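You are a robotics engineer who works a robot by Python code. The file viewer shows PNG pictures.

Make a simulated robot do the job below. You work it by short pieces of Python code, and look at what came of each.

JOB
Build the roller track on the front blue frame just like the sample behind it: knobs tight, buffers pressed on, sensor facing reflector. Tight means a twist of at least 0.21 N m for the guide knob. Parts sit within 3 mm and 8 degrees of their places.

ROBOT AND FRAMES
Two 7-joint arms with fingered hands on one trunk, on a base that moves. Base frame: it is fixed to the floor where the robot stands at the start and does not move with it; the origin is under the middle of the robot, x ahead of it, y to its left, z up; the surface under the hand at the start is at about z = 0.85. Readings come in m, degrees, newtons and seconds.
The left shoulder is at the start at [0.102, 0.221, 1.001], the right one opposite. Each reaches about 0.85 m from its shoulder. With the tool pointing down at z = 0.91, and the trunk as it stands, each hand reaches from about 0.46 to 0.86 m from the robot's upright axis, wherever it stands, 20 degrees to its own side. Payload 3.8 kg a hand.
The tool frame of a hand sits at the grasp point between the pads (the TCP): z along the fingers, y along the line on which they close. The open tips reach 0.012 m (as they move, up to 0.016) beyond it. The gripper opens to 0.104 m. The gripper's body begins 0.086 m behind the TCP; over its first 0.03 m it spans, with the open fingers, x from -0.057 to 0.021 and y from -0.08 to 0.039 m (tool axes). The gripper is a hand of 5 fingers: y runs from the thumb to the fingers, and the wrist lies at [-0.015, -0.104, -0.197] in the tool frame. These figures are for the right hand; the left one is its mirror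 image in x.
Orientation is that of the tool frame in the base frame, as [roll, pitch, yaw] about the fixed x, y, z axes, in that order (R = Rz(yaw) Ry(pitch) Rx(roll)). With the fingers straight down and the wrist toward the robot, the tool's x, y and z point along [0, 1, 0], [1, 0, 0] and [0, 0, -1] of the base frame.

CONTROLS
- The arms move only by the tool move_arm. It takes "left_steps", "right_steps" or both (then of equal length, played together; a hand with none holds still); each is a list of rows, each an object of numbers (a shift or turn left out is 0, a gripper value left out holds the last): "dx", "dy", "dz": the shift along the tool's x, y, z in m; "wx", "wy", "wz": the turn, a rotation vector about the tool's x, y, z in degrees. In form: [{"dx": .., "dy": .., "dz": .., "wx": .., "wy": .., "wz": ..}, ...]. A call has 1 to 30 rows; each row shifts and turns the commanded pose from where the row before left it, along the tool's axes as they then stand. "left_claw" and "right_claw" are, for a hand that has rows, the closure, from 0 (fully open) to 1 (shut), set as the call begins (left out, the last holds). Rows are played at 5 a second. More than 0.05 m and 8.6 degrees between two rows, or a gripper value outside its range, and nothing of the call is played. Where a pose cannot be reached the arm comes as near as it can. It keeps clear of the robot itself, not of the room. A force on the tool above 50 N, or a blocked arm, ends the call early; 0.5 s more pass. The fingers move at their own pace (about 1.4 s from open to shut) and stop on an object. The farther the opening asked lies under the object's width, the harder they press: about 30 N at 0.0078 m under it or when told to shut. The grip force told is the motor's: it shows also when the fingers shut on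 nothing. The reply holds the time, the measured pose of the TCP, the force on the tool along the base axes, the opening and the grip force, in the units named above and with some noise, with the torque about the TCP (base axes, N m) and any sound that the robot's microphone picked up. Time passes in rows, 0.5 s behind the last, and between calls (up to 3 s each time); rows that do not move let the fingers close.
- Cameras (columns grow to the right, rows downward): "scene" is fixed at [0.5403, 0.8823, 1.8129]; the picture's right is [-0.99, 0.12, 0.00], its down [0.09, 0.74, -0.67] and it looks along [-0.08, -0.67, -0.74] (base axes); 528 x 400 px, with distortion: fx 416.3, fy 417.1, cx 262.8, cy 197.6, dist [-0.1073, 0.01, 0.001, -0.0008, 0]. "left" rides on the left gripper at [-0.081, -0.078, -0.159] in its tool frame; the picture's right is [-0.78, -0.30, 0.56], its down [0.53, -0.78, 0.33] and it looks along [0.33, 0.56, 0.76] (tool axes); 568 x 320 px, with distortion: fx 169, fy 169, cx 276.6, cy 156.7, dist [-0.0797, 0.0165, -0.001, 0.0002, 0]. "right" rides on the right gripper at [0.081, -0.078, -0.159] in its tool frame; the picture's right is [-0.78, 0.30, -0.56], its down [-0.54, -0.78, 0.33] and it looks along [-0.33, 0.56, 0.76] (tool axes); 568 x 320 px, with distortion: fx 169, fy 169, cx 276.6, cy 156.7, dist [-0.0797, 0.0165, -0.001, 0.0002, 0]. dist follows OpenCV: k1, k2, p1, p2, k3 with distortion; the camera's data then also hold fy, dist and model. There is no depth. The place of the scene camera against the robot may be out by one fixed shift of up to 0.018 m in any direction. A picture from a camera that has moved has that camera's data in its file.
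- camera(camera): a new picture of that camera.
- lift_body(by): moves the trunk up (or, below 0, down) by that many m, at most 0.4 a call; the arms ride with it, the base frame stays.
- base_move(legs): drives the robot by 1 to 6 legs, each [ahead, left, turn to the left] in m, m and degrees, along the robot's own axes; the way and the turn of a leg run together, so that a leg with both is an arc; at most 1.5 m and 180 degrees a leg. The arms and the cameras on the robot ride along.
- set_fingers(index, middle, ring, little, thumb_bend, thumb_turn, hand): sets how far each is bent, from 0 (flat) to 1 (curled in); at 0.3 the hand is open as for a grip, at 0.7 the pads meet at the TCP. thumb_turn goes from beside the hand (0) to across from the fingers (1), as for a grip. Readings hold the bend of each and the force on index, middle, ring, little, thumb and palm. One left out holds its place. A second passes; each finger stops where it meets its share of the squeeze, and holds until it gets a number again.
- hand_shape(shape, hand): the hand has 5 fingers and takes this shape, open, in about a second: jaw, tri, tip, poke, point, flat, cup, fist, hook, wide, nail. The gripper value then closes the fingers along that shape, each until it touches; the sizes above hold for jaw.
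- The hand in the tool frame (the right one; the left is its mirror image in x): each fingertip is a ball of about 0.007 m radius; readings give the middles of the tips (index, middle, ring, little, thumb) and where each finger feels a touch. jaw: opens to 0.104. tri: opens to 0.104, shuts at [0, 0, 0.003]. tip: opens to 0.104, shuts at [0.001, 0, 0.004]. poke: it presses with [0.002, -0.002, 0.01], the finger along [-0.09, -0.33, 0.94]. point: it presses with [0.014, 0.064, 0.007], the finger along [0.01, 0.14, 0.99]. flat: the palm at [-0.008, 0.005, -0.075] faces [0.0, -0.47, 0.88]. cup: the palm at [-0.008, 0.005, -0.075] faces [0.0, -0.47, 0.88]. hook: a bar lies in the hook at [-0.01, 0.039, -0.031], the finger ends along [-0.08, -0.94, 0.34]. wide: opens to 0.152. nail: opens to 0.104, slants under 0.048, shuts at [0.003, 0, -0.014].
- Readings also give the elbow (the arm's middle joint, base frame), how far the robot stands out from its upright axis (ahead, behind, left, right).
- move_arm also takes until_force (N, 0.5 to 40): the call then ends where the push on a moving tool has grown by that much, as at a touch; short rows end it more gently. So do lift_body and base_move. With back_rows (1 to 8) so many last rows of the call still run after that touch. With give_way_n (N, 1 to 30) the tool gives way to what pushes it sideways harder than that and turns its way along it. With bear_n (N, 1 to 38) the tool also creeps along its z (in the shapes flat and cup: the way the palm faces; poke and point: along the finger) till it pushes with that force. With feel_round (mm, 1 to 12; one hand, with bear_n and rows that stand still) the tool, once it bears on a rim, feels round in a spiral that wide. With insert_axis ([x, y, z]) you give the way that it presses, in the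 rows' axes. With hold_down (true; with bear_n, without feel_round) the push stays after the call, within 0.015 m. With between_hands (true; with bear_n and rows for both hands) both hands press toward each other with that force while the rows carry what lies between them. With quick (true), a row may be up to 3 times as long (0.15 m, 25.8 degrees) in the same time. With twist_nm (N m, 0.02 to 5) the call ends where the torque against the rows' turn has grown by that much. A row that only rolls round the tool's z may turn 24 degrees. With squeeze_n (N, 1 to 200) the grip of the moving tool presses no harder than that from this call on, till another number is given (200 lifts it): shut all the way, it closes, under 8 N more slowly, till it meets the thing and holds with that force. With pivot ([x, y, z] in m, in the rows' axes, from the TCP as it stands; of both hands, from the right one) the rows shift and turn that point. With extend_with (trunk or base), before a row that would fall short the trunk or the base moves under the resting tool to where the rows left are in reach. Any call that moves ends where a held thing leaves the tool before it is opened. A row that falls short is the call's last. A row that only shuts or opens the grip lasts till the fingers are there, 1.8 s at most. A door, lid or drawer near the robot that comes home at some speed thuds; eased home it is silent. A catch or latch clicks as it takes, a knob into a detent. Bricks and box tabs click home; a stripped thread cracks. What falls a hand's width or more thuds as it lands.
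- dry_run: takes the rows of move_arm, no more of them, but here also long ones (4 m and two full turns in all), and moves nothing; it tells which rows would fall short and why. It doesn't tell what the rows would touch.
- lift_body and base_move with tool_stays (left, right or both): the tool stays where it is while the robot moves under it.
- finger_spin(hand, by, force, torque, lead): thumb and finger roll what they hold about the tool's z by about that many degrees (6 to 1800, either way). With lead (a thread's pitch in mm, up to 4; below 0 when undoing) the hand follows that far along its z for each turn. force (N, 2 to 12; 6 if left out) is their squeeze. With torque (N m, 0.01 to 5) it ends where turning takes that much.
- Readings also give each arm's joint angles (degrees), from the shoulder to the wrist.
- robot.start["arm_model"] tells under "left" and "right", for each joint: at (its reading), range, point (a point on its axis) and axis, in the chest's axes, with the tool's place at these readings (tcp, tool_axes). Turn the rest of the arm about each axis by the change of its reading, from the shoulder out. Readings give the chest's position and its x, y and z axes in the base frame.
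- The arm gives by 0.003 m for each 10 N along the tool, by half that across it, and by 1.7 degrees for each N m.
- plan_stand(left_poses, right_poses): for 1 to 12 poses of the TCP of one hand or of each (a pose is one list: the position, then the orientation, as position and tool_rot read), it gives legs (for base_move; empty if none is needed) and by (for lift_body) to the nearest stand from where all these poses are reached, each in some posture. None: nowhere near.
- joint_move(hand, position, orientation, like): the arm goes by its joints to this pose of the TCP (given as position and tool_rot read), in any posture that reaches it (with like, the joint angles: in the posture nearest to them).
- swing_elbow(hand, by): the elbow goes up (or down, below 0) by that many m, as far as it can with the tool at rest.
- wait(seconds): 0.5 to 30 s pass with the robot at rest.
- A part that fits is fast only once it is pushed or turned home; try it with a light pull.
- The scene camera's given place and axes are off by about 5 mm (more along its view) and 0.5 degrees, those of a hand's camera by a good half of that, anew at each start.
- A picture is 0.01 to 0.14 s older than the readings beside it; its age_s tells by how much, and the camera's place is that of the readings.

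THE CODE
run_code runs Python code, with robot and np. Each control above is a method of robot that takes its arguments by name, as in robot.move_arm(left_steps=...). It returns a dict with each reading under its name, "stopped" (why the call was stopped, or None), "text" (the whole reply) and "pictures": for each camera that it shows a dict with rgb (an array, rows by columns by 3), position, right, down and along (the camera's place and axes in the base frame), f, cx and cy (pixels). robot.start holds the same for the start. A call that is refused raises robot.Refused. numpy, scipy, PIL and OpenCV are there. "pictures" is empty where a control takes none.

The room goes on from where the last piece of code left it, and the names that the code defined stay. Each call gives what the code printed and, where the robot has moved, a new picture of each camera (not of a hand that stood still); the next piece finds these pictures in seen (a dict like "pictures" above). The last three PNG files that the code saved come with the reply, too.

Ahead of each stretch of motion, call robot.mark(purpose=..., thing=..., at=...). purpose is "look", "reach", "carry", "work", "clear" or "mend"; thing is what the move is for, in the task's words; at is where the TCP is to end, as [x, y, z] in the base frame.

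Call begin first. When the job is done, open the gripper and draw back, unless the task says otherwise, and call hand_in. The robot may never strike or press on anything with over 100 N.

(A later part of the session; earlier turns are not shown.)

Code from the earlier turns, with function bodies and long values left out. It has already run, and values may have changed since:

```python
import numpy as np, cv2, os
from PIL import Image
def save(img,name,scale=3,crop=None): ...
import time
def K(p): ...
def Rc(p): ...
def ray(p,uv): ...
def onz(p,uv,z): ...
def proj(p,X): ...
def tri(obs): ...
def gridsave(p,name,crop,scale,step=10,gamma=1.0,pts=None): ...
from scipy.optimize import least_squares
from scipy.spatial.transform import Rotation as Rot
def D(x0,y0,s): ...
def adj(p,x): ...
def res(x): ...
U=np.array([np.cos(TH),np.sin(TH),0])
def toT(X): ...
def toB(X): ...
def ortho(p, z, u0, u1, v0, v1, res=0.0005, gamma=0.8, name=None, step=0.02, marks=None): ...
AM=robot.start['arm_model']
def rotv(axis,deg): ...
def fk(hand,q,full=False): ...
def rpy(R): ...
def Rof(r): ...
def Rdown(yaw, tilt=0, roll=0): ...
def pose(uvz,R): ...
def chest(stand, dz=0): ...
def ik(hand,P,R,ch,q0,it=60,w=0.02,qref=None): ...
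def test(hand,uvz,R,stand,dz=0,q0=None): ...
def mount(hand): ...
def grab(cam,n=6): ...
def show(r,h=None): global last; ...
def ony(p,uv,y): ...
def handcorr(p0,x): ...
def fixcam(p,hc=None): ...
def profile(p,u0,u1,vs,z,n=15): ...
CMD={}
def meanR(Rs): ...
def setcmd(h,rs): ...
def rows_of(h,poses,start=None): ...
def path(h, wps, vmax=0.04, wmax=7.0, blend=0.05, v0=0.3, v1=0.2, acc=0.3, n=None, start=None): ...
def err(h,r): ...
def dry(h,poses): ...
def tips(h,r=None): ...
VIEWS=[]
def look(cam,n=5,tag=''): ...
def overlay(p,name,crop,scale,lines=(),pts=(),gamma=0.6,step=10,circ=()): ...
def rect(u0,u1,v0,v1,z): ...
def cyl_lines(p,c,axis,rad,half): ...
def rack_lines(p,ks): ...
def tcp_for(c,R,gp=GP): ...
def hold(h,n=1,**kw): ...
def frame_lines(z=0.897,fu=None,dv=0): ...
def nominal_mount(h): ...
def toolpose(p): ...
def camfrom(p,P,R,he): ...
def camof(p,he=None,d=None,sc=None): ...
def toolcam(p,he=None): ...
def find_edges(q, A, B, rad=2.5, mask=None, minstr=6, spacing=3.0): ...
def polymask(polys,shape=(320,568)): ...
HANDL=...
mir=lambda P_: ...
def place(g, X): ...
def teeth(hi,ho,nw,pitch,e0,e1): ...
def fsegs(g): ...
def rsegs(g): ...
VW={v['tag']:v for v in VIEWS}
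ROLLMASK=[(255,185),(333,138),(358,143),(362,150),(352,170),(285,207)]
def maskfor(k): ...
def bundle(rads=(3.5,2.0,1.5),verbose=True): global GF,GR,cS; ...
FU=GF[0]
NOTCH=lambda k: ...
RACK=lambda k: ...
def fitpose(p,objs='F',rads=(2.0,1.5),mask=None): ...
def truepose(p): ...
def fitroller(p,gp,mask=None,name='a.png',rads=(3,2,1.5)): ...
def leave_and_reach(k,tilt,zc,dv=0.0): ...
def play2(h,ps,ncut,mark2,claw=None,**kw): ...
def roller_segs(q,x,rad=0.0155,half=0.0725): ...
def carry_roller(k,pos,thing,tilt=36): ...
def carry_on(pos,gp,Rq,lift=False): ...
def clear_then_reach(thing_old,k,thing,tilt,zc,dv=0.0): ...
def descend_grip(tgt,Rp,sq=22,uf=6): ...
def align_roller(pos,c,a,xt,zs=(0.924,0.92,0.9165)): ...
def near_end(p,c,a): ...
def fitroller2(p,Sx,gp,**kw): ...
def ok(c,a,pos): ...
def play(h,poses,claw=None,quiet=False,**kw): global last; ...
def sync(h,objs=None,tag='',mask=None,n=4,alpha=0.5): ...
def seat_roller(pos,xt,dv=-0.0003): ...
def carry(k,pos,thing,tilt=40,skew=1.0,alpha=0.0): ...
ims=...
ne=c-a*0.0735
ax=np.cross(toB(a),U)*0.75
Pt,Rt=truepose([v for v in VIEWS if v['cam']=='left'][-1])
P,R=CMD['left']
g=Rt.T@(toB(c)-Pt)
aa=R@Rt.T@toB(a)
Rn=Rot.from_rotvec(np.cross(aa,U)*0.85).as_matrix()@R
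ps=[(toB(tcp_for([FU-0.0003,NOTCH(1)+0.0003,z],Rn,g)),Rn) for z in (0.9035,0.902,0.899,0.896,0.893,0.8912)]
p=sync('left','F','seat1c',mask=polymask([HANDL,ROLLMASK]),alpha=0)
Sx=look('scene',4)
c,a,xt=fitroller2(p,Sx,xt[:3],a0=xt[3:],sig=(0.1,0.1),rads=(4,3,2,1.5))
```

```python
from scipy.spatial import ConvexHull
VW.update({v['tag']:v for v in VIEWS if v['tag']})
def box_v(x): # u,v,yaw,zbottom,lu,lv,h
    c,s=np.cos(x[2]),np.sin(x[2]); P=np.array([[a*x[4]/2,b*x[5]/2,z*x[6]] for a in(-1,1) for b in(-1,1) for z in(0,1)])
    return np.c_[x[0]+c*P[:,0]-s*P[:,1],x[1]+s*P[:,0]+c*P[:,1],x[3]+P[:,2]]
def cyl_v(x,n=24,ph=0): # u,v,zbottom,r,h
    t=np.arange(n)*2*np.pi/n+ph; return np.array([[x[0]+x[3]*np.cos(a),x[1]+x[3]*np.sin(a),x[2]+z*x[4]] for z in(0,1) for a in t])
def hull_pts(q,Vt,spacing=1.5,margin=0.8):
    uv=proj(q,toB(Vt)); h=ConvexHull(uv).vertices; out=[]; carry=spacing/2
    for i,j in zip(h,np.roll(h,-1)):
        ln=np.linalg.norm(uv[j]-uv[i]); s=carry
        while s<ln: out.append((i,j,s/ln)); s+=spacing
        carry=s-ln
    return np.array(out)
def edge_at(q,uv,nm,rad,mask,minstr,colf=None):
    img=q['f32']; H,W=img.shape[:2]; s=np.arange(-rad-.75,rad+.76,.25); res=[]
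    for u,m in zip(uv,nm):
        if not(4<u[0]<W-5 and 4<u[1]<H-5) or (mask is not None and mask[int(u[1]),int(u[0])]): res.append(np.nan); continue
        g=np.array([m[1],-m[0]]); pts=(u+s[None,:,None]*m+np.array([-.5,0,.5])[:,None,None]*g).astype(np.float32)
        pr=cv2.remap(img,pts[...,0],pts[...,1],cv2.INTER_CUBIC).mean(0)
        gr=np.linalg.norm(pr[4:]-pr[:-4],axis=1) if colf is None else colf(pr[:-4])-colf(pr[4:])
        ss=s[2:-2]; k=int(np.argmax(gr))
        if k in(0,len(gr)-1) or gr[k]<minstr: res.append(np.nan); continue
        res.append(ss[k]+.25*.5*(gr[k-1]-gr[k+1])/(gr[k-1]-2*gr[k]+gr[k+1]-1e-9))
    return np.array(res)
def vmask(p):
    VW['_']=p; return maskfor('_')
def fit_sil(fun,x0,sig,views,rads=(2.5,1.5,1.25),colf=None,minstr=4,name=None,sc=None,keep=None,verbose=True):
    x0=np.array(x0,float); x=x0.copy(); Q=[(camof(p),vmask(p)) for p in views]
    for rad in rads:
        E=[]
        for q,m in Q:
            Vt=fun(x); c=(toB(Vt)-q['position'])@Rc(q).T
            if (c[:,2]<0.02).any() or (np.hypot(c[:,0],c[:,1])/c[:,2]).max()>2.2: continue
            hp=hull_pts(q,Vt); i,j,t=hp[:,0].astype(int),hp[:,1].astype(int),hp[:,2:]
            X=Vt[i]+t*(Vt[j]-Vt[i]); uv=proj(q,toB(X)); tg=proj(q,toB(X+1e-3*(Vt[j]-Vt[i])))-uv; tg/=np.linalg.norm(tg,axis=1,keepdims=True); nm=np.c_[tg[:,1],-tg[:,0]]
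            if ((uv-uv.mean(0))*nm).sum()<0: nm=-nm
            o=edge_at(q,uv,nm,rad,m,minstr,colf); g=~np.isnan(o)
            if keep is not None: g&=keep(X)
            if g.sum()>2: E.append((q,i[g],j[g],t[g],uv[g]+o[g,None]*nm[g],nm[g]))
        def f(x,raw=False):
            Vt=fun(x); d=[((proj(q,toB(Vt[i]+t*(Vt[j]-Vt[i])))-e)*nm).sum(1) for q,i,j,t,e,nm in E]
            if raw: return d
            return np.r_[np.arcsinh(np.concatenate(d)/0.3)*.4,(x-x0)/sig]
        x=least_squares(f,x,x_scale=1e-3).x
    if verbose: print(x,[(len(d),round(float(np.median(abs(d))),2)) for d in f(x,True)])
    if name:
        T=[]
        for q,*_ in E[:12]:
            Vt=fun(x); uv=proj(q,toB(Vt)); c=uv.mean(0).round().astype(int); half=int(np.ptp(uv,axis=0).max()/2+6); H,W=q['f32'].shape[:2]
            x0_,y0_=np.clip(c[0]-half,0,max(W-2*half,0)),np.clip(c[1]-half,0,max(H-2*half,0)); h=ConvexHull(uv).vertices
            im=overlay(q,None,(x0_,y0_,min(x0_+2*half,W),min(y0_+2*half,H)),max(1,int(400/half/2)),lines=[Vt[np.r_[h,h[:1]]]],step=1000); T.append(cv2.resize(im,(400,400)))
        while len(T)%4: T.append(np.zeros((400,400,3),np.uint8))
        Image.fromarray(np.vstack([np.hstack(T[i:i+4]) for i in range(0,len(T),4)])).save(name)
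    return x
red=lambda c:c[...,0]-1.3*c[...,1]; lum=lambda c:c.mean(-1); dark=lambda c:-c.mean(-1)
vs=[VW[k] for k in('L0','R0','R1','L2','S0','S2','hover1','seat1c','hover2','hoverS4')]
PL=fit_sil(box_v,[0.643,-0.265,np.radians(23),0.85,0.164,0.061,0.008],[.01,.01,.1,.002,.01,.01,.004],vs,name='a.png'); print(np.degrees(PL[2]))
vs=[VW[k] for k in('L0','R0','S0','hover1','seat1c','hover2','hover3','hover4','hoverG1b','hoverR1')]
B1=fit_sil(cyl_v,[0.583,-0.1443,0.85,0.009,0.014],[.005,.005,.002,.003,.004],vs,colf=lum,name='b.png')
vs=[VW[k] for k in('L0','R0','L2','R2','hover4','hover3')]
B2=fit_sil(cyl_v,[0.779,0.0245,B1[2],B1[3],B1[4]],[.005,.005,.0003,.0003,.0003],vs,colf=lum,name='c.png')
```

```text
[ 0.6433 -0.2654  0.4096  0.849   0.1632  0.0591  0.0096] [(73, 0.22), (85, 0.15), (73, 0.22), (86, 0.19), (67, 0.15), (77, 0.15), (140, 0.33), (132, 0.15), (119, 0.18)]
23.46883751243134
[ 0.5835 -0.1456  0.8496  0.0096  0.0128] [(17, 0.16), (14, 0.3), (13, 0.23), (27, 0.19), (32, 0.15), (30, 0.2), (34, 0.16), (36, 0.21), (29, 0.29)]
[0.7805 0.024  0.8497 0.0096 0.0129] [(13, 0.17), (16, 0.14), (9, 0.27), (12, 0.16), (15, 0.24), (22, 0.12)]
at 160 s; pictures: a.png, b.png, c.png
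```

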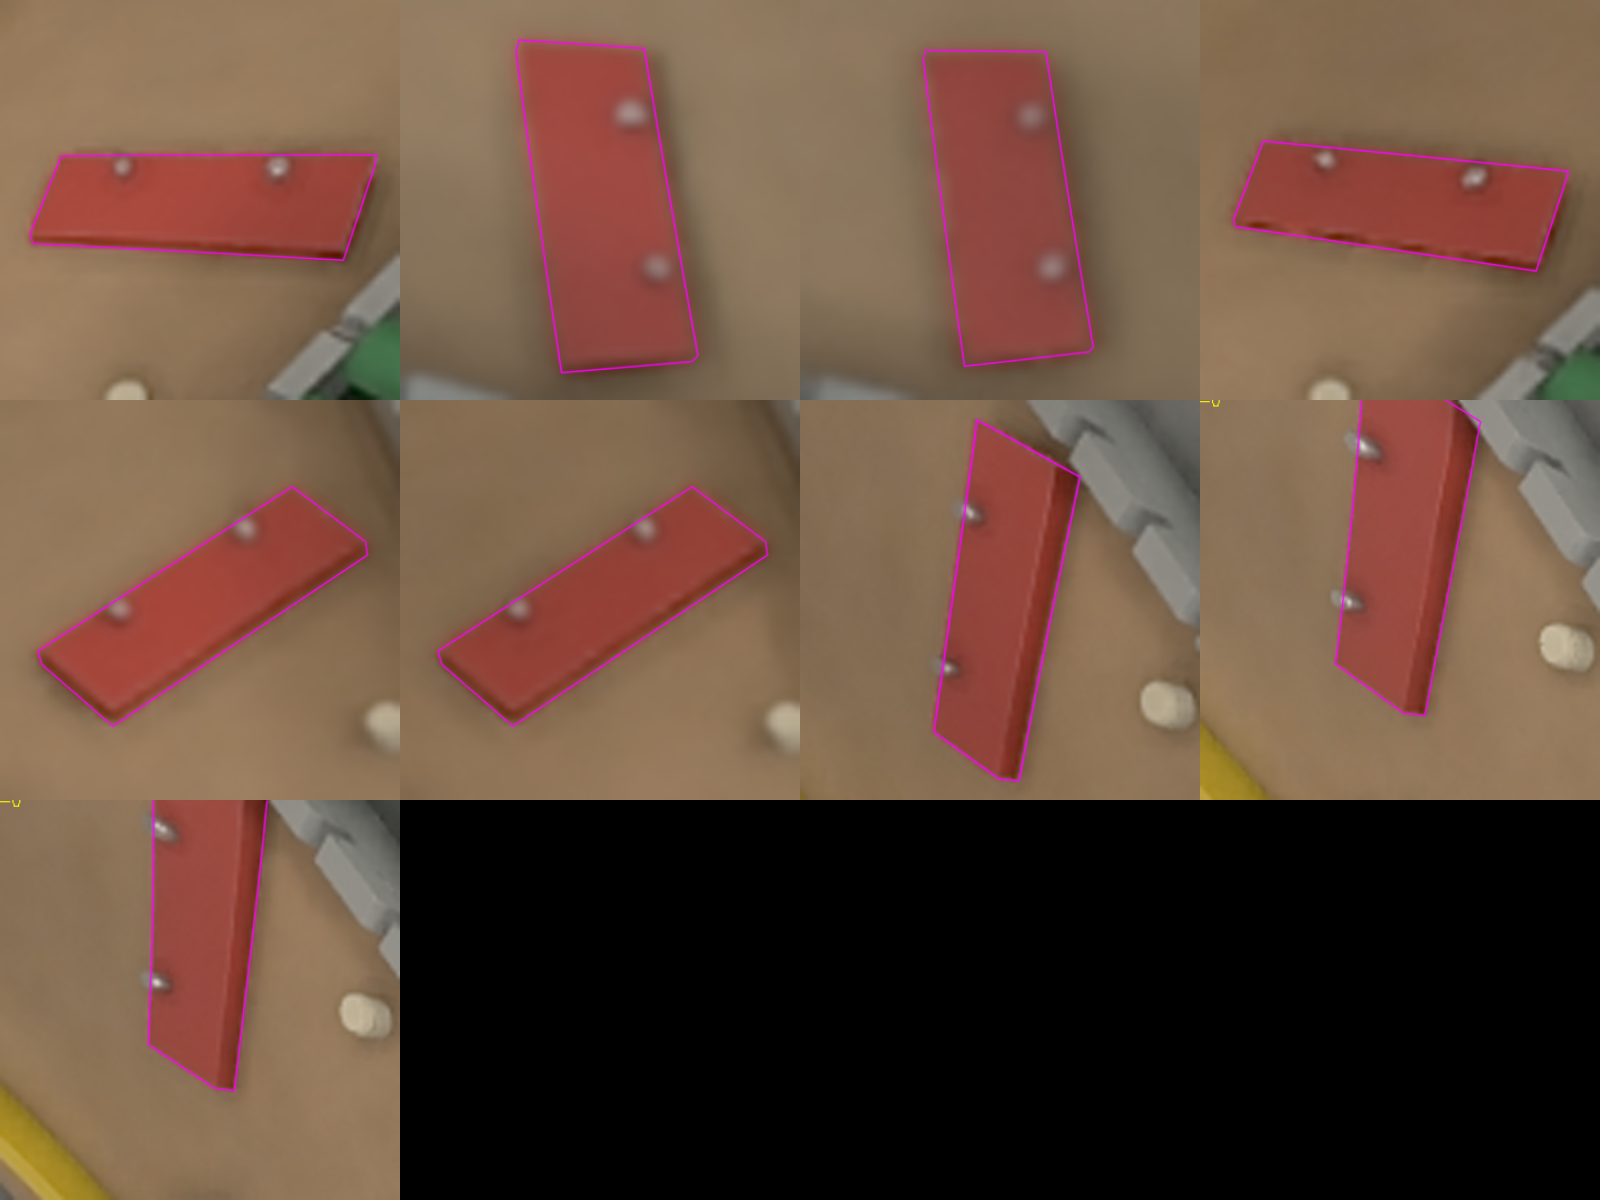

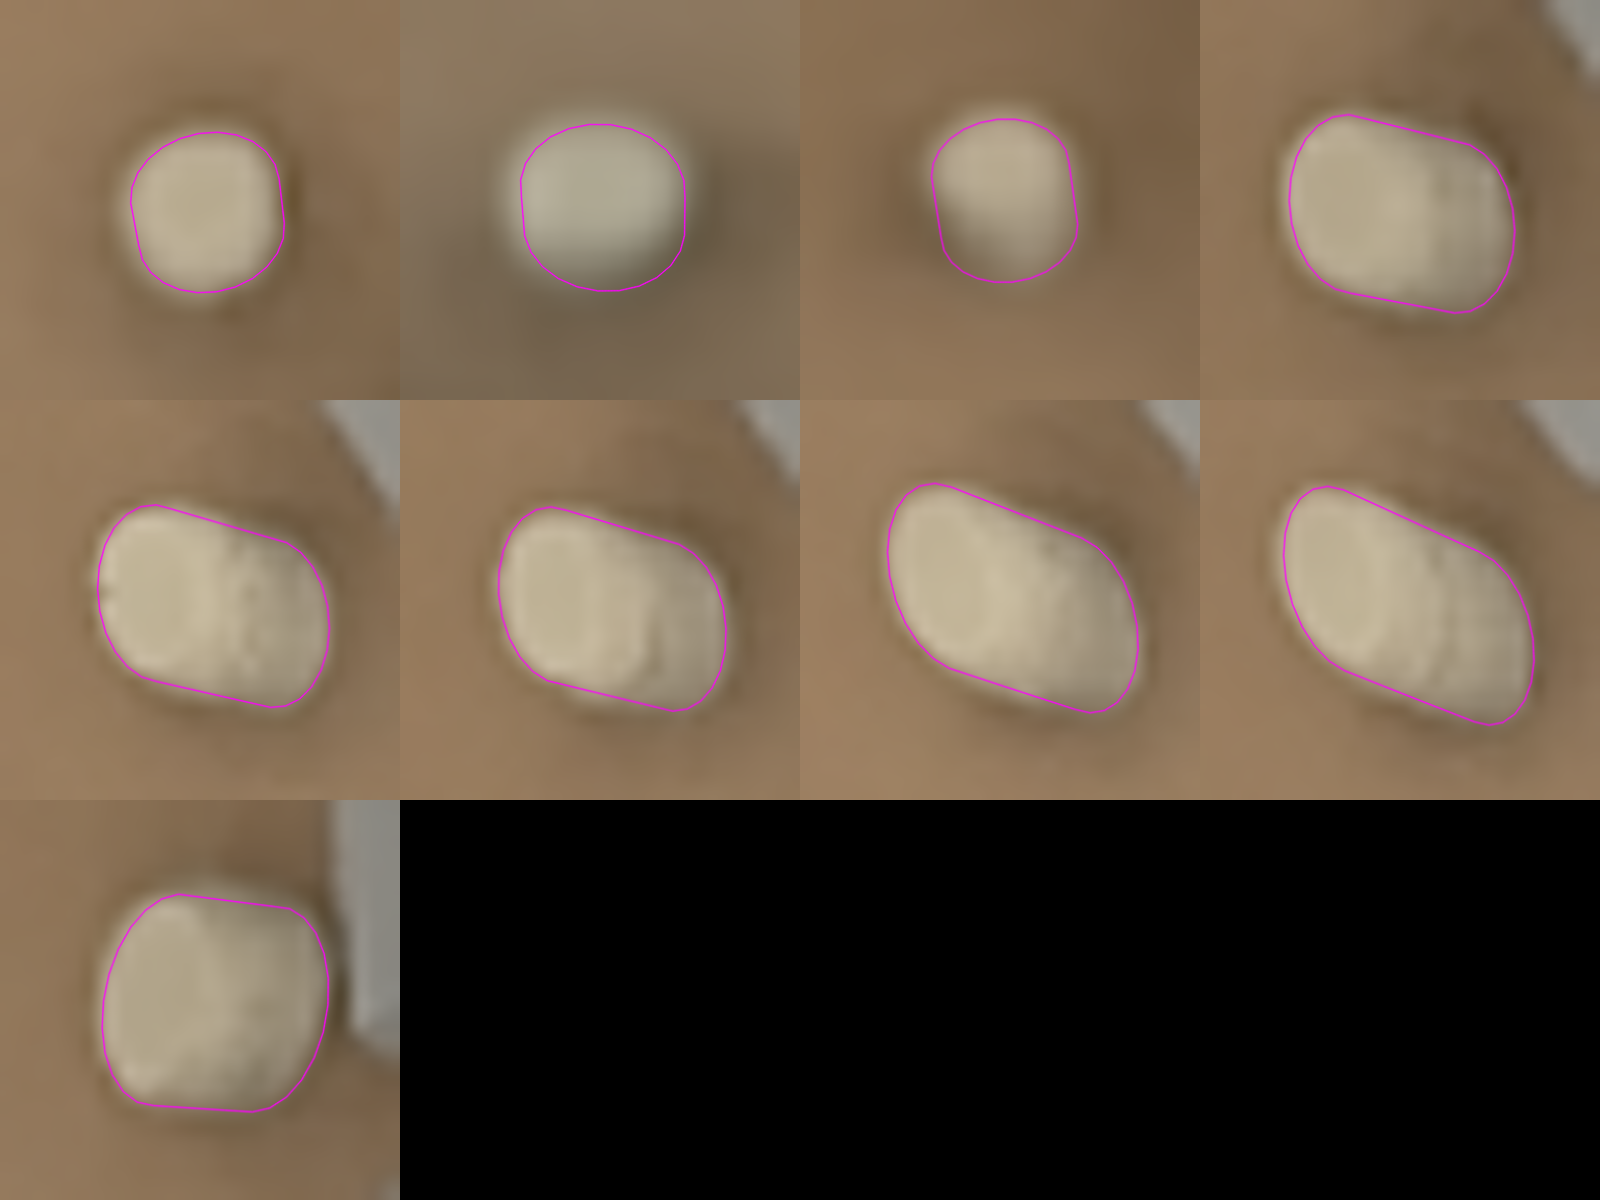

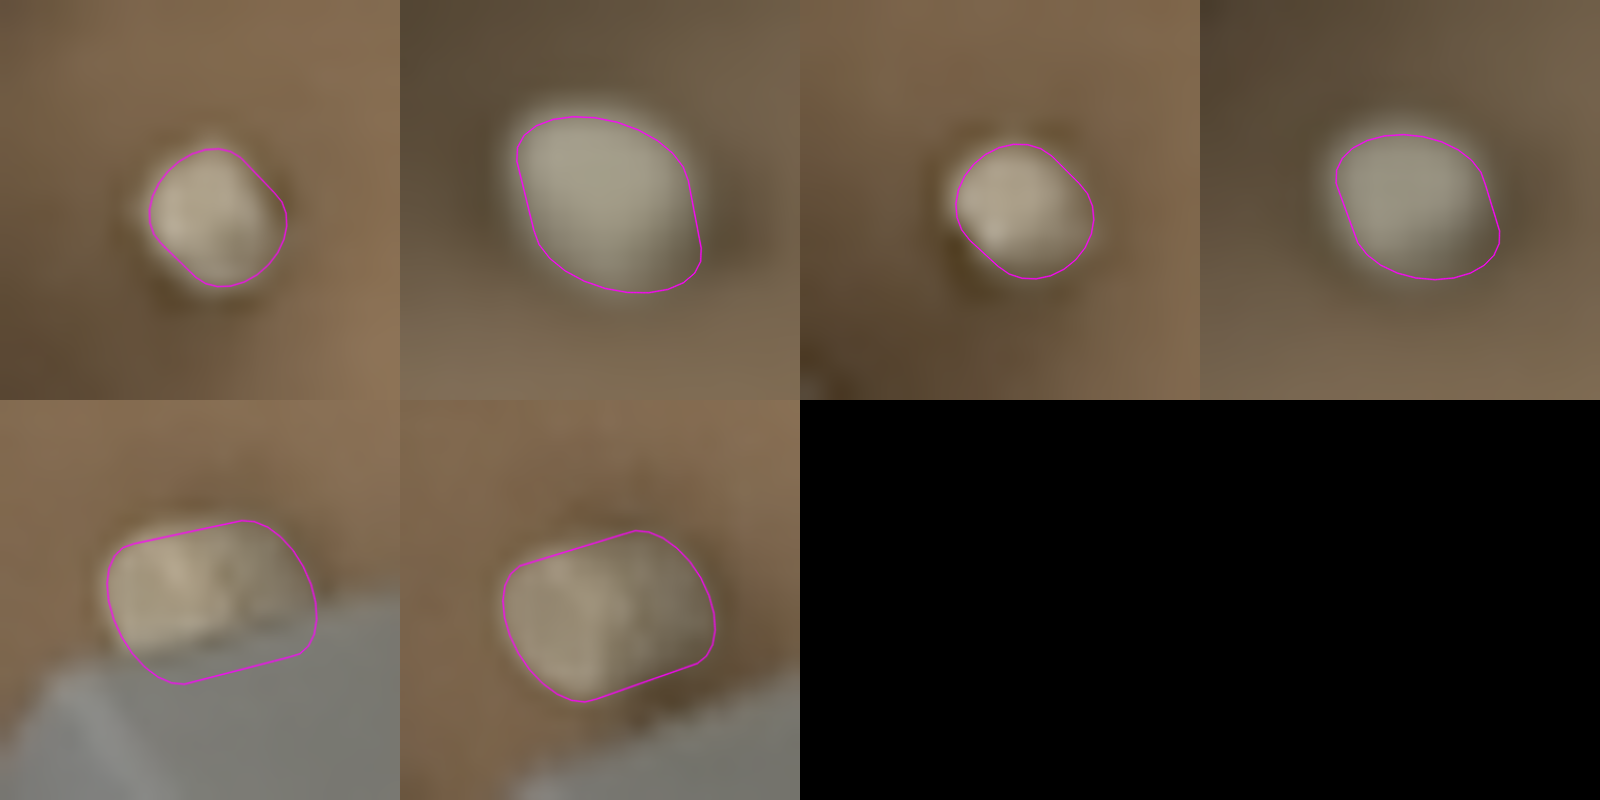

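```python
def chest2(stand,lift):
    f=lift/0.13; x=0.0655+(0.0097-0.0655)*f; z=1.0125+(1.157-1.0125)*f; pitch=18.94+(7.78-18.94)*f
    Rz=rotv([0,0,1],stand[2]+15.3); return toB([stand[0],stand[1],0])+Rz@np.array([x,0,z]),Rz@rotv([0,1,0],pitch)
QR0=np.array([95,35,-75,90,-90,75,-60.]); QL0=np.array([95,35,-75,90,90,-75,0.])
def solve(hand,uvz,R,stand,lift,q0=None):
    ch=chest2(stand,lift); q,ep,er=ik(hand,toB(uvz),R,ch,q0 if q0 is not None else (QL0 if hand=='left' else QR0),it=35,w=0.05)
    lo,hi=np.array(AM[hand]['range']).T; m=np.minimum(q-lo,hi-q).min()
    if ep>0.001 or er>0.3: m=-ep*1000-er
    return q,m,toT(ch[1]@fk(hand,q,True)[2][3]+ch[0])
G={'buf2':([0.78,0.024,0.862],Rdown(20)),'plate':([0.643,-0.265,0.86],Rdown(113.5)),'g2':([0.888,-0.32,0.868],Rdown(7)),'kC':([0.905,-0.067,0.865],Rdown(15)),'kD':([0.868,0.021,0.865],Rdown(20)),
'g2p':([0.54,0.303,0.96],Rdown(0)),'stN2':([0.374,0.403,0.95],Rdown(80)),'stN1':([0.374,0.203,0.95],Rdown(80)),'stF2':([0.54,0.403,0.95],Rdown(60)),'sens':([0.347,0.152,0.98],Rdown(180)),'refl':([0.567,0.152,0.98],Rdown(0))}
t=time.time()
for stand in((0.05,0.03,15),(0.05,0.06,25),(0.09,0.06,15),(0.08,0.06,25)):
    for lift in(-0.04,0.0,0.05):
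        print(stand,lift,{k:int(solve('right',*v,stand,lift)[1]) for k,v in G.items()})
print(time.time()-t)
```

```text
(0.05, 0.03, 15) -0.04 {'buf2': 29, 'plate': -261, 'g2': -21, 'kC': 3, 'kD': 12, 'g2p': 16, 'stN2': 12, 'stN1': 21, 'stF2': 12, 'sens': 18, 'refl': 13}
(0.05, 0.03, 15) 0.0 {'buf2': 30, 'plate': -271, 'g2': -22, 'kC': 0, 'kD': 11, 'g2p': 18, 'stN2': 14, 'stN1': 18, 'stF2': 13, 'sens': 21, 'refl': 18}
(0.05, 0.03, 15) 0.05 {'buf2': 30, 'plate': -228, 'g2': -26, 'kC': -8, 'kD': 6, 'g2p': 18, 'stN2': 15, 'stN1': 16, 'stF2': 13, 'sens': 23, 'refl': 23}
(0.05, 0.06, 25) -0.04 {'buf2': 27, 'plate': -286, 'g2': -34, 'kC': 4, 'kD': 13, 'g2p': 12, 'stN2': 31, 'stN1': 9, 'stF2': 29, 'sens': 20, 'refl': 7}
(0.05, 0.06, 25) 0.0 {'buf2': 28, 'plate': -289, 'g2': -27, 'kC': 3, 'kD': 13, 'g2p': 17, 'stN2': 32, 'stN1': 5, 'stF2': 30, 'sens': 22, 'refl': 12}
(0.05, 0.06, 25) 0.05 {'buf2': 29, 'plate': -302, 'g2': -28, 'kC': 1, 'kD': 12, 'g2p': 21, 'stN2': 32, 'stN1': 3, 'stF2': 30, 'sens': 25, 'refl': 17}
(0.09, 0.06, 15) -0.04 {'buf2': 32, 'plate': -268, 'g2': -17, 'kC': 10, 'kD': 18, 'g2p': 14, 'stN2': 16, 'stN1': 13, 'stF2': 20, 'sens': 23, 'refl': 11}
(0.09, 0.06, 15) 0.0 {'buf2': 33, 'plate': -277, 'g2': -17, 'kC': 9, 'kD': 18, 'g2p': 18, 'stN2': 17, 'stN1': 9, 'stF2': 21, 'sens': 25, 'refl': 15}
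(0.09, 0.06, 15) 0.05 {'buf2': 34, 'plate': -291, 'g2': -19, 'kC': 6, 'kD': 17, 'g2p': 23, 'stN2': 18, 'stN1': 7, 'stF2': 21, 'sens': 28, 'refl': 20}
(0.08, 0.06, 25) -0.04 {'buf2': 31, 'plate': -284, 'g2': -25, 'kC': 9, 'kD': 18, 'g2p': 11, 'stN2': 29, 'stN1': 6, 'stF2': 34, 'sens': 24, 'refl': 6}
(0.08, 0.06, 25) 0.0 {'buf2': 32, 'plate': -289, 'g2': -23, 'kC': 9, 'kD': 19, 'g2p': 15, 'stN2': 30, 'stN1': 3, 'stF2': 35, 'sens': 25, 'refl': 10}
(0.08, 0.06, 25) 0.05 {'buf2': 34, 'plate': -296, 'g2': -22, 'kC': 9, 'kD': 19, 'g2p': 20, 'stN2': 31, 'stN1': 0, 'stF2': 35, 'sens': 23, 'refl': 15}
6.145684719085693
at 160 s; pictures: none, as the robot has not moved
```

```python
def solve(hand,uvz,R,stand,lift,q0=None,it=70):
    ch=chest2(stand,lift); q,ep,er=ik(hand,toB(uvz),R,ch,q0 if q0 is not None else (QL0 if hand=='left' else QR0),it=it,w=0.05)
    lo,hi=np.array(AM[hand]['range']).T; m=np.minimum(q-lo,hi-q).min()
    if ep>0.001 or er>0.3: m=-ep*1000-er
    return q.round(0),round(float(m),1),toT(ch[1]@fk(hand,q,True)[2][3]+ch[0]).round(2)
for stand,lift in(((0.09,0.06,15),0.0),((0.08,0,0),0.0),((0.08,-0.02,0),0.1)):
    ch=chest2(stand,lift); print('shoulder',toT(ch[0]+ch[1]@np.array([0.0396,-0.2211,0])))
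    for k in('plate','g2','kC'):
        for q0 in(QR0,np.array([110,50,-90,60,-120,100,20.]),np.array([120,30,-100,60,-130,100,-20.])): print(stand,lift,k,solve('right',*G[k],stand,lift,q0))
```

```text
shoulder [ 0.2467 -0.1269  0.9996]
(0.09, 0.06, 15) 0.0 plate (array([  43.,   54.,   18.,  128.,  -74.,  115., -172.]), -276.9, array([ 0.4 , -0.34,  0.86]))
(0.09, 0.06, 15) 0.0 plate (array([107.,  85., -78.,  81., -54., 105.,  86.]), 10.2, array([ 0.38, -0.39,  1.  ]))
(0.09, 0.06, 15) 0.0 plate (array([112.,  85., -84.,  81., -54., 104.,  86.]), 10.6, array([ 0.38, -0.39,  1.01]))
(0.09, 0.06, 15) 0.0 g2 (array([ 135.,   68., -117.,   63.,  -87.,   53., -172.]), -17.5, array([ 0.44, -0.35,  1.05]))
(0.09, 0.06, 15) 0.0 g2 (array([ 135.,   68., -117.,   63.,  -87.,   53., -172.]), -17.5, array([ 0.44, -0.35,  1.05]))
(0.09, 0.06, 15) 0.0 g2 (array([ 125.,   69., -102.,   63.,  -93.,   56., -172.]), -17.5, array([ 0.44, -0.35,  1.03]))
(0.09, 0.06, 15) 0.0 kC (array([ 116.,   45.,  -90.,   61.,  -99.,   61., -162.]), 9.8, array([ 0.51, -0.25,  1.03]))
(0.09, 0.06, 15) 0.0 kC (array([116.,  14., -79.,   2., -94.,  68., 166.]), -38.3, array([ 0.54, -0.09,  1.04]))
(0.09, 0.06, 15) 0.0 kC (array([ 117.,   45.,  -92.,   61.,  -98.,   60., -162.]), 10.0, array([ 0.51, -0.25,  1.03]))
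shoulder [ 0.183  -0.2211  0.9996]
(0.08, 0, 0) 0.0 plate (array([  68.,   37.,  -15.,  122.,  -86.,  115., -172.]), -256.1, array([ 0.38, -0.39,  0.87]))
(0.08, 0, 0) 0.0 plate (array([114.,  53., -89.,  72., -51.,  97.,  91.]), 17.5, array([ 0.38, -0.44,  1.02]))
(0.08, 0, 0) 0.0 plate (array([118.,  53., -94.,  72., -49.,  96.,  90.]), 18.9, array([ 0.38, -0.44,  1.03]))
(0.08, 0, 0) 0.0 g2 (array([ 115.,   35.,  -89.,   45.,  -96.,   57., -172.]), -19.1, array([ 0.44, -0.37,  1.03]))
(0.08, 0, 0) 0.0 g2 (array([115.,  13., -76.,   2., -93.,  61., 160.]), 0.0, array([ 0.47, -0.26,  1.04]))
(0.08, 0, 0) 0.0 g2 (array([ 114.,   35.,  -88.,   45.,  -97.,   57., -172.]), -18.2, array([ 0.44, -0.37,  1.02]))
(0.08, 0, 0) 0.0 kC (array([ 114.,   -7.,  -86.,    6.,  -92.,   58., -172.]), -25.9, array([ 0.47, -0.16,  1.03]))
(0.08, 0, 0) 0.0 kC (array([ 112.,   -1.,  -78.,   17., -103.,   59.,  172.]), -32.2, array([ 0.47, -0.18,  1.02]))
(0.08, 0, 0) 0.0 kC (array([ 114.,    3.,  -92.,   24.,  -91.,   57., -171.]), -17.9, array([ 0.47, -0.2 ,  1.03]))
shoulder [ 0.1415 -0.2411  1.1165]
(0.08, -0.02, 0) 0.1 plate (array([  91.,   17., -147.,    2., -164., -109., -123.]), -45.1, array([ 0.42, -0.31,  1.05]))
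(0.08, -0.02, 0) 0.1 plate (array([ 90.,  42., -82.,  58., -61.,  92.,  82.]), 22.6, array([ 0.38, -0.41,  1.08]))
(0.08, -0.02, 0) 0.1 plate (array([ 94.,  12., -82.,   2., -65., 110.,  59.]), -34.2, array([ 0.43, -0.27,  1.09]))
(0.08, -0.02, 0) 0.1 g2 (array([ 100.,   25., -105.,   32.,  -85.,   40., -172.]), -32.8, array([ 0.42, -0.34,  1.11]))
(0.08, -0.02, 0) 0.1 g2 (array([ 94.,  10., -73.,   2., -94.,  49., 160.]), -39.5, array([ 0.43, -0.26,  1.09]))
(0.08, -0.02, 0) 0.1 g2 (array([  95.,   26.,  -89.,   33.,  -99.,   44., -172.]), -31.9, array([ 0.42, -0.34,  1.09]))
(0.08, -0.02, 0) 0.1 kC (array([  93.,   -1.,  -92.,   20.,  -96.,   46., -164.]), -78.9, array([ 0.43, -0.21,  1.08]))
(0.08, -0.02, 0) 0.1 kC (array([  92.,   -9.,  -79.,    4., -103.,   46.,  165.]), -86.3, array([ 0.42, -0.17,  1.08]))
(0.08, -0.02, 0) 0.1 kC (array([  94.,   -6.,  -97.,   10.,  -86.,   42., -172.]), -54.2, array([ 0.43, -0.18,  1.08]))
at 160 s; pictures: none, as the robot has not moved
```

```python
GL={'g1':([0.645,0.135,0.868],Rdown(1)),'g1h':([0.645,0.135,0.99],Rdown(1,0)),'g1p':([0.3737,0.303,0.916],Rdown(0)),'g1ph':([0.3737,0.303,0.975],Rdown(0)),'kA':([0.472,0,0.865],Rdown(-50)),'kB':([0.717,-0.055,0.865],Rdown(-30)),'stN1':([0.3737,0.203,0.945],Rdown(-60)),'stN2':([0.3737,0.403,0.945],Rdown(-30))}
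QLa=np.array([90,60,-75,110,90,-75,50.])
for stand,lift in(((0.048,-0.013,-15.3),0.13),((0.048,-0.013,-15.3),0.23),((-0.01,0.003,-15.3),0.13),((-0.04,0.0,-15.3),0.13),((-0.01,0.003,-15.3),0.18),((-0.02,-0.04,-5),0.13),((0.0,-0.06,0),0.13),((-0.03,0.0,-10),0.16)):
    print(stand,lift,{k:solve('left',*v,stand,lift,QLa)[1] for k,v in GL.items()}, solve('left',*GL['g1ph'],stand,lift,QLa),solve('left',*GL['kB'],stand,lift,QLa)[0])
print(robot.plan_stand(left_poses=[pose(*v) for v in GL.values()])['text'])
print(robot.plan_stand(left_poses=[pose(*GL[k]) for k in('g1p','g1ph')])['text'])
```

```text
(0.048, -0.013, -15.3) 0.13 {'g1': 32.4, 'g1h': 30.5, 'g1p': -49.6, 'g1ph': -49.9, 'kA': 9.1, 'kB': 58.2, 'stN1': -24.4, 'stN2': -13.9} (array([101., 144., -84., 144.,  93., -65.,  15.]), -49.9, array([-0.  ,  0.43,  1.14])) [ 78.  36. -75.  78.  56. -57.  31.]
(0.048, -0.013, -15.3) 0.23 {'g1': 52.8, 'g1h': 42.4, 'g1p': 0.2, 'g1ph': -24.0, 'kA': 28.8, 'kB': 43.0, 'stN1': 5.2, 'stN2': 13.7} (array([ 47., 127., -87., 144.,  37., -28.,  69.]), -24.0, array([0.07, 0.47, 1.37])) [ 63.  20. -76.  47.  57. -41.  18.]
(-0.01, 0.003, -15.3) 0.13 {'g1': 47.2, 'g1h': 38.3, 'g1p': -27.7, 'g1ph': -27.9, 'kA': 21.6, 'kB': 46.2, 'stN1': 1.6, 'stN2': 8.8} (array([ 88., 130., -77., 144.,  82., -58.,  34.]), -27.9, array([0.  , 0.48, 1.19])) [ 81.  23. -73.  54.  61. -53.  18.]
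(-0.04, 0.0, -15.3) 0.13 {'g1': 51.5, 'g1h': 40.2, 'g1p': -8.6, 'g1ph': -9.6, 'kA': 27.7, 'kB': 35.6, 'stN1': 7.6, 'stN2': 15.2} (array([ 85., 127., -75., 144.,  76., -57.,  40.]), -9.6, array([-0.01,  0.48,  1.19])) [ 83.  16. -71.  38.  65. -51.   7.]
(-0.01, 0.003, -15.3) 0.18 {'g1': 56.1, 'g1h': 44.7, 'g1p': -5.8, 'g1ph': -17.7, 'kA': 30.5, 'kB': 30.9, 'stN1': 6.8, 'stN2': 15.8} (array([ 67., 125., -80., 144.,  63., -44.,  50.]), -17.7, array([0.02, 0.49, 1.28])) [ 74.  12. -72.  33.  65. -45.   6.]
(-0.02, -0.04, -5) 0.13 {'g1': 52.8, 'g1h': 42.1, 'g1p': 3.2, 'g1ph': 2.8, 'kA': 30.1, 'kB': 26.5, 'stN1': 13.0, 'stN2': 28.0} (array([ 82., 117., -73., 141.,  75., -55.,  38.]), 2.8, array([-0.03,  0.46,  1.19])) [ 84.   3. -70.  28.  68. -50.  -2.]
(0.0, -0.06, 0) 0.13 {'g1': 53.0, 'g1h': 42.7, 'g1p': 4.7, 'g1ph': 4.3, 'kA': 29.2, 'kB': 25.5, 'stN1': 14.2, 'stN2': 30.6} (array([ 81., 114., -72., 140.,  77., -55.,  34.]), 4.3, array([-0.04,  0.44,  1.19])) [ 83.   2. -71.  33.  68. -51.  -1.]
(-0.03, 0.0, -10) 0.16 {'g1': 55.0, 'g1h': 44.1, 'g1p': 2.0, 'g1ph': 0.0, 'kA': 35.5, 'kB': -18.5, 'stN1': 11.8, 'stN2': 23.2} (array([ 74., 116., -76., 144.,  63., -53.,  51.]), 0.0, array([0.  , 0.5 , 1.23])) [ 81.   2. -80.  20.  77. -43.  -2.]
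legs: [[0.075, -0.15, 0.0]]
by: 0.0
legs: []
by: 0.2
at 160 s; pictures: scene
```

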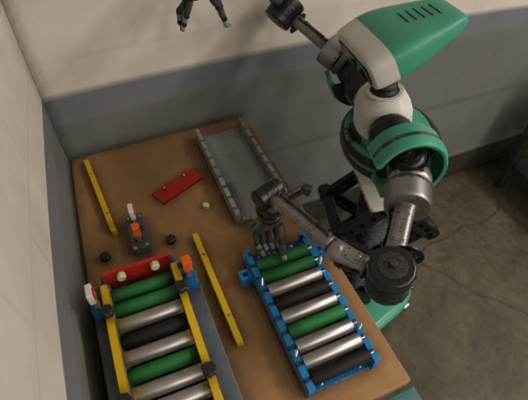

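```python
for stand,lift in(((-0.015,-0.07,0),0.13),((-0.025,-0.07,0),0.13),((-0.02,-0.06,-3),0.13),((-0.02,-0.085,3),0.13),((-0.03,-0.07,0),0.10)):
    print(stand,lift,{k:solve('left',*v,stand,lift,QLa)[1] for k,v in GL.items()}, solve('left',*GL['g1ph'],stand,lift,QLa),solve('left',*GL['kB'],stand,lift,QLa)[0])
yel=lambda c:(c[...,0]+c[...,1])/2-c[...,2]
vs=[VW[k] for k in('L1','L2','R1','S0','hover9','hover8','hover6','hover3','hover1','seat1c')]
G1=fit_sil(box_v,[0.6452,0.135,np.radians(1),0.8495,0.015,0.36,0.022],[.005,.005,.03,.001,.004,.01,.004],vs,colf=yel,name='a.png'); print(np.degrees(G1[2]))
vs=[VW[k] for k in('L0','L1','R0','R2','S0','hover1','seat1c')]
G2=fit_sil(box_v,[0.888,-0.32,np.radians(6.8),G1[3],G1[4],G1[5],G1[6]],[.005,.005,.03,.0003,.0003,.001,.0003],vs,colf=yel,name='b.png'); print(np.degrees(G2[2]))
T=[]
for k in('hoverK1','atK1','hover4','hover3','seat3','hover2','seat2','seat1c'):
    q=camof(VW[k]); u,v=proj(q,toB([0.4723,-0.0014,0.859]))[0].astype(int); T.append(overlay(q,None,(u-22,v-22,u+22,v+22),9,gamma=0.45,step=1000))
Image.fromarray(np.vstack([np.hstack(T[:4]),np.hstack(T[4:])])).save('c.png')
```

```text
(-0.015, -0.07, 0) 0.13 {'g1': 54.5, 'g1h': 43.8, 'g1p': 8.4, 'g1ph': 8.0, 'kA': 32.2, 'kB': 10.6, 'stN1': 18.0, 'stN2': 34.7} (array([ 81., 111., -72., 136.,  77., -55.,  32.]), 8.0, array([-0.04,  0.43,  1.18])) [ 87.  -7. -67.  13.  73. -48. -15.]
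(-0.025, -0.07, 0) 0.13 {'g1': 55.1, 'g1h': 44.4, 'g1p': 10.2, 'g1ph': 9.8, 'kA': 34.5, 'kB': -13.7, 'stN1': 20.0, 'stN2': 36.3} (array([ 80., 109., -71., 134.,  77., -55.,  32.]), 9.8, array([-0.04,  0.44,  1.18])) [ 86.  -2. -75.  21.  77. -48. -10.]
(-0.02, -0.06, -3) 0.13 {'g1': 54.0, 'g1h': 43.2, 'g1p': 6.5, 'g1ph': 6.1, 'kA': 31.0, 'kB': 22.8, 'stN1': 16.1, 'stN2': 32.4} (array([ 81., 115., -73., 138.,  77., -54.,  34.]), 6.1, array([-0.04,  0.44,  1.19])) [ 85.   1. -69.  25.  70. -50.  -7.]
(-0.02, -0.085, 3) 0.13 {'g1': 55.9, 'g1h': 45.2, 'g1p': 12.8, 'g1ph': 12.5, 'kA': 35.7, 'kB': -18.0, 'stN1': 22.6, 'stN2': 39.8} (array([ 80., 105., -70., 132.,  78., -56.,  30.]), 12.5, array([-0.04,  0.42,  1.18])) [ 86.  -4. -76.  22.  78. -47. -11.]
(-0.03, -0.07, 0) 0.1 {'g1': 51.2, 'g1h': 40.9, 'g1p': 8.3, 'g1ph': 9.4, 'kA': 31.2, 'kB': 17.4, 'stN1': 18.7, 'stN2': 35.3} (array([ 87., 110., -67., 135.,  83., -61.,  30.]), 9.4, array([-0.04,  0.44,  1.14])) [ 91.  -4. -68.  19.  72. -52. -11.]
[0.6452 0.1346 0.0171 0.8495 0.0146 0.3537 0.0224] [(95, 0.27), (107, 0.39), (169, 0.2), (250, 0.07), (261, 0.07), (182, 0.06), (157, 0.09), (144, 0.11), (165, 0.12)]
0.9804957256653579
[ 0.8895 -0.3197  0.1227  0.8498  0.0146  0.3539  0.0222] [(119, 0.05), (107, 0.08), (126, 0.09), (117, 0.21), (114, 0.34), (160, 0.11)]
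7.02901839493398
at 160 s; pictures: a.png, b.png, c.png
```

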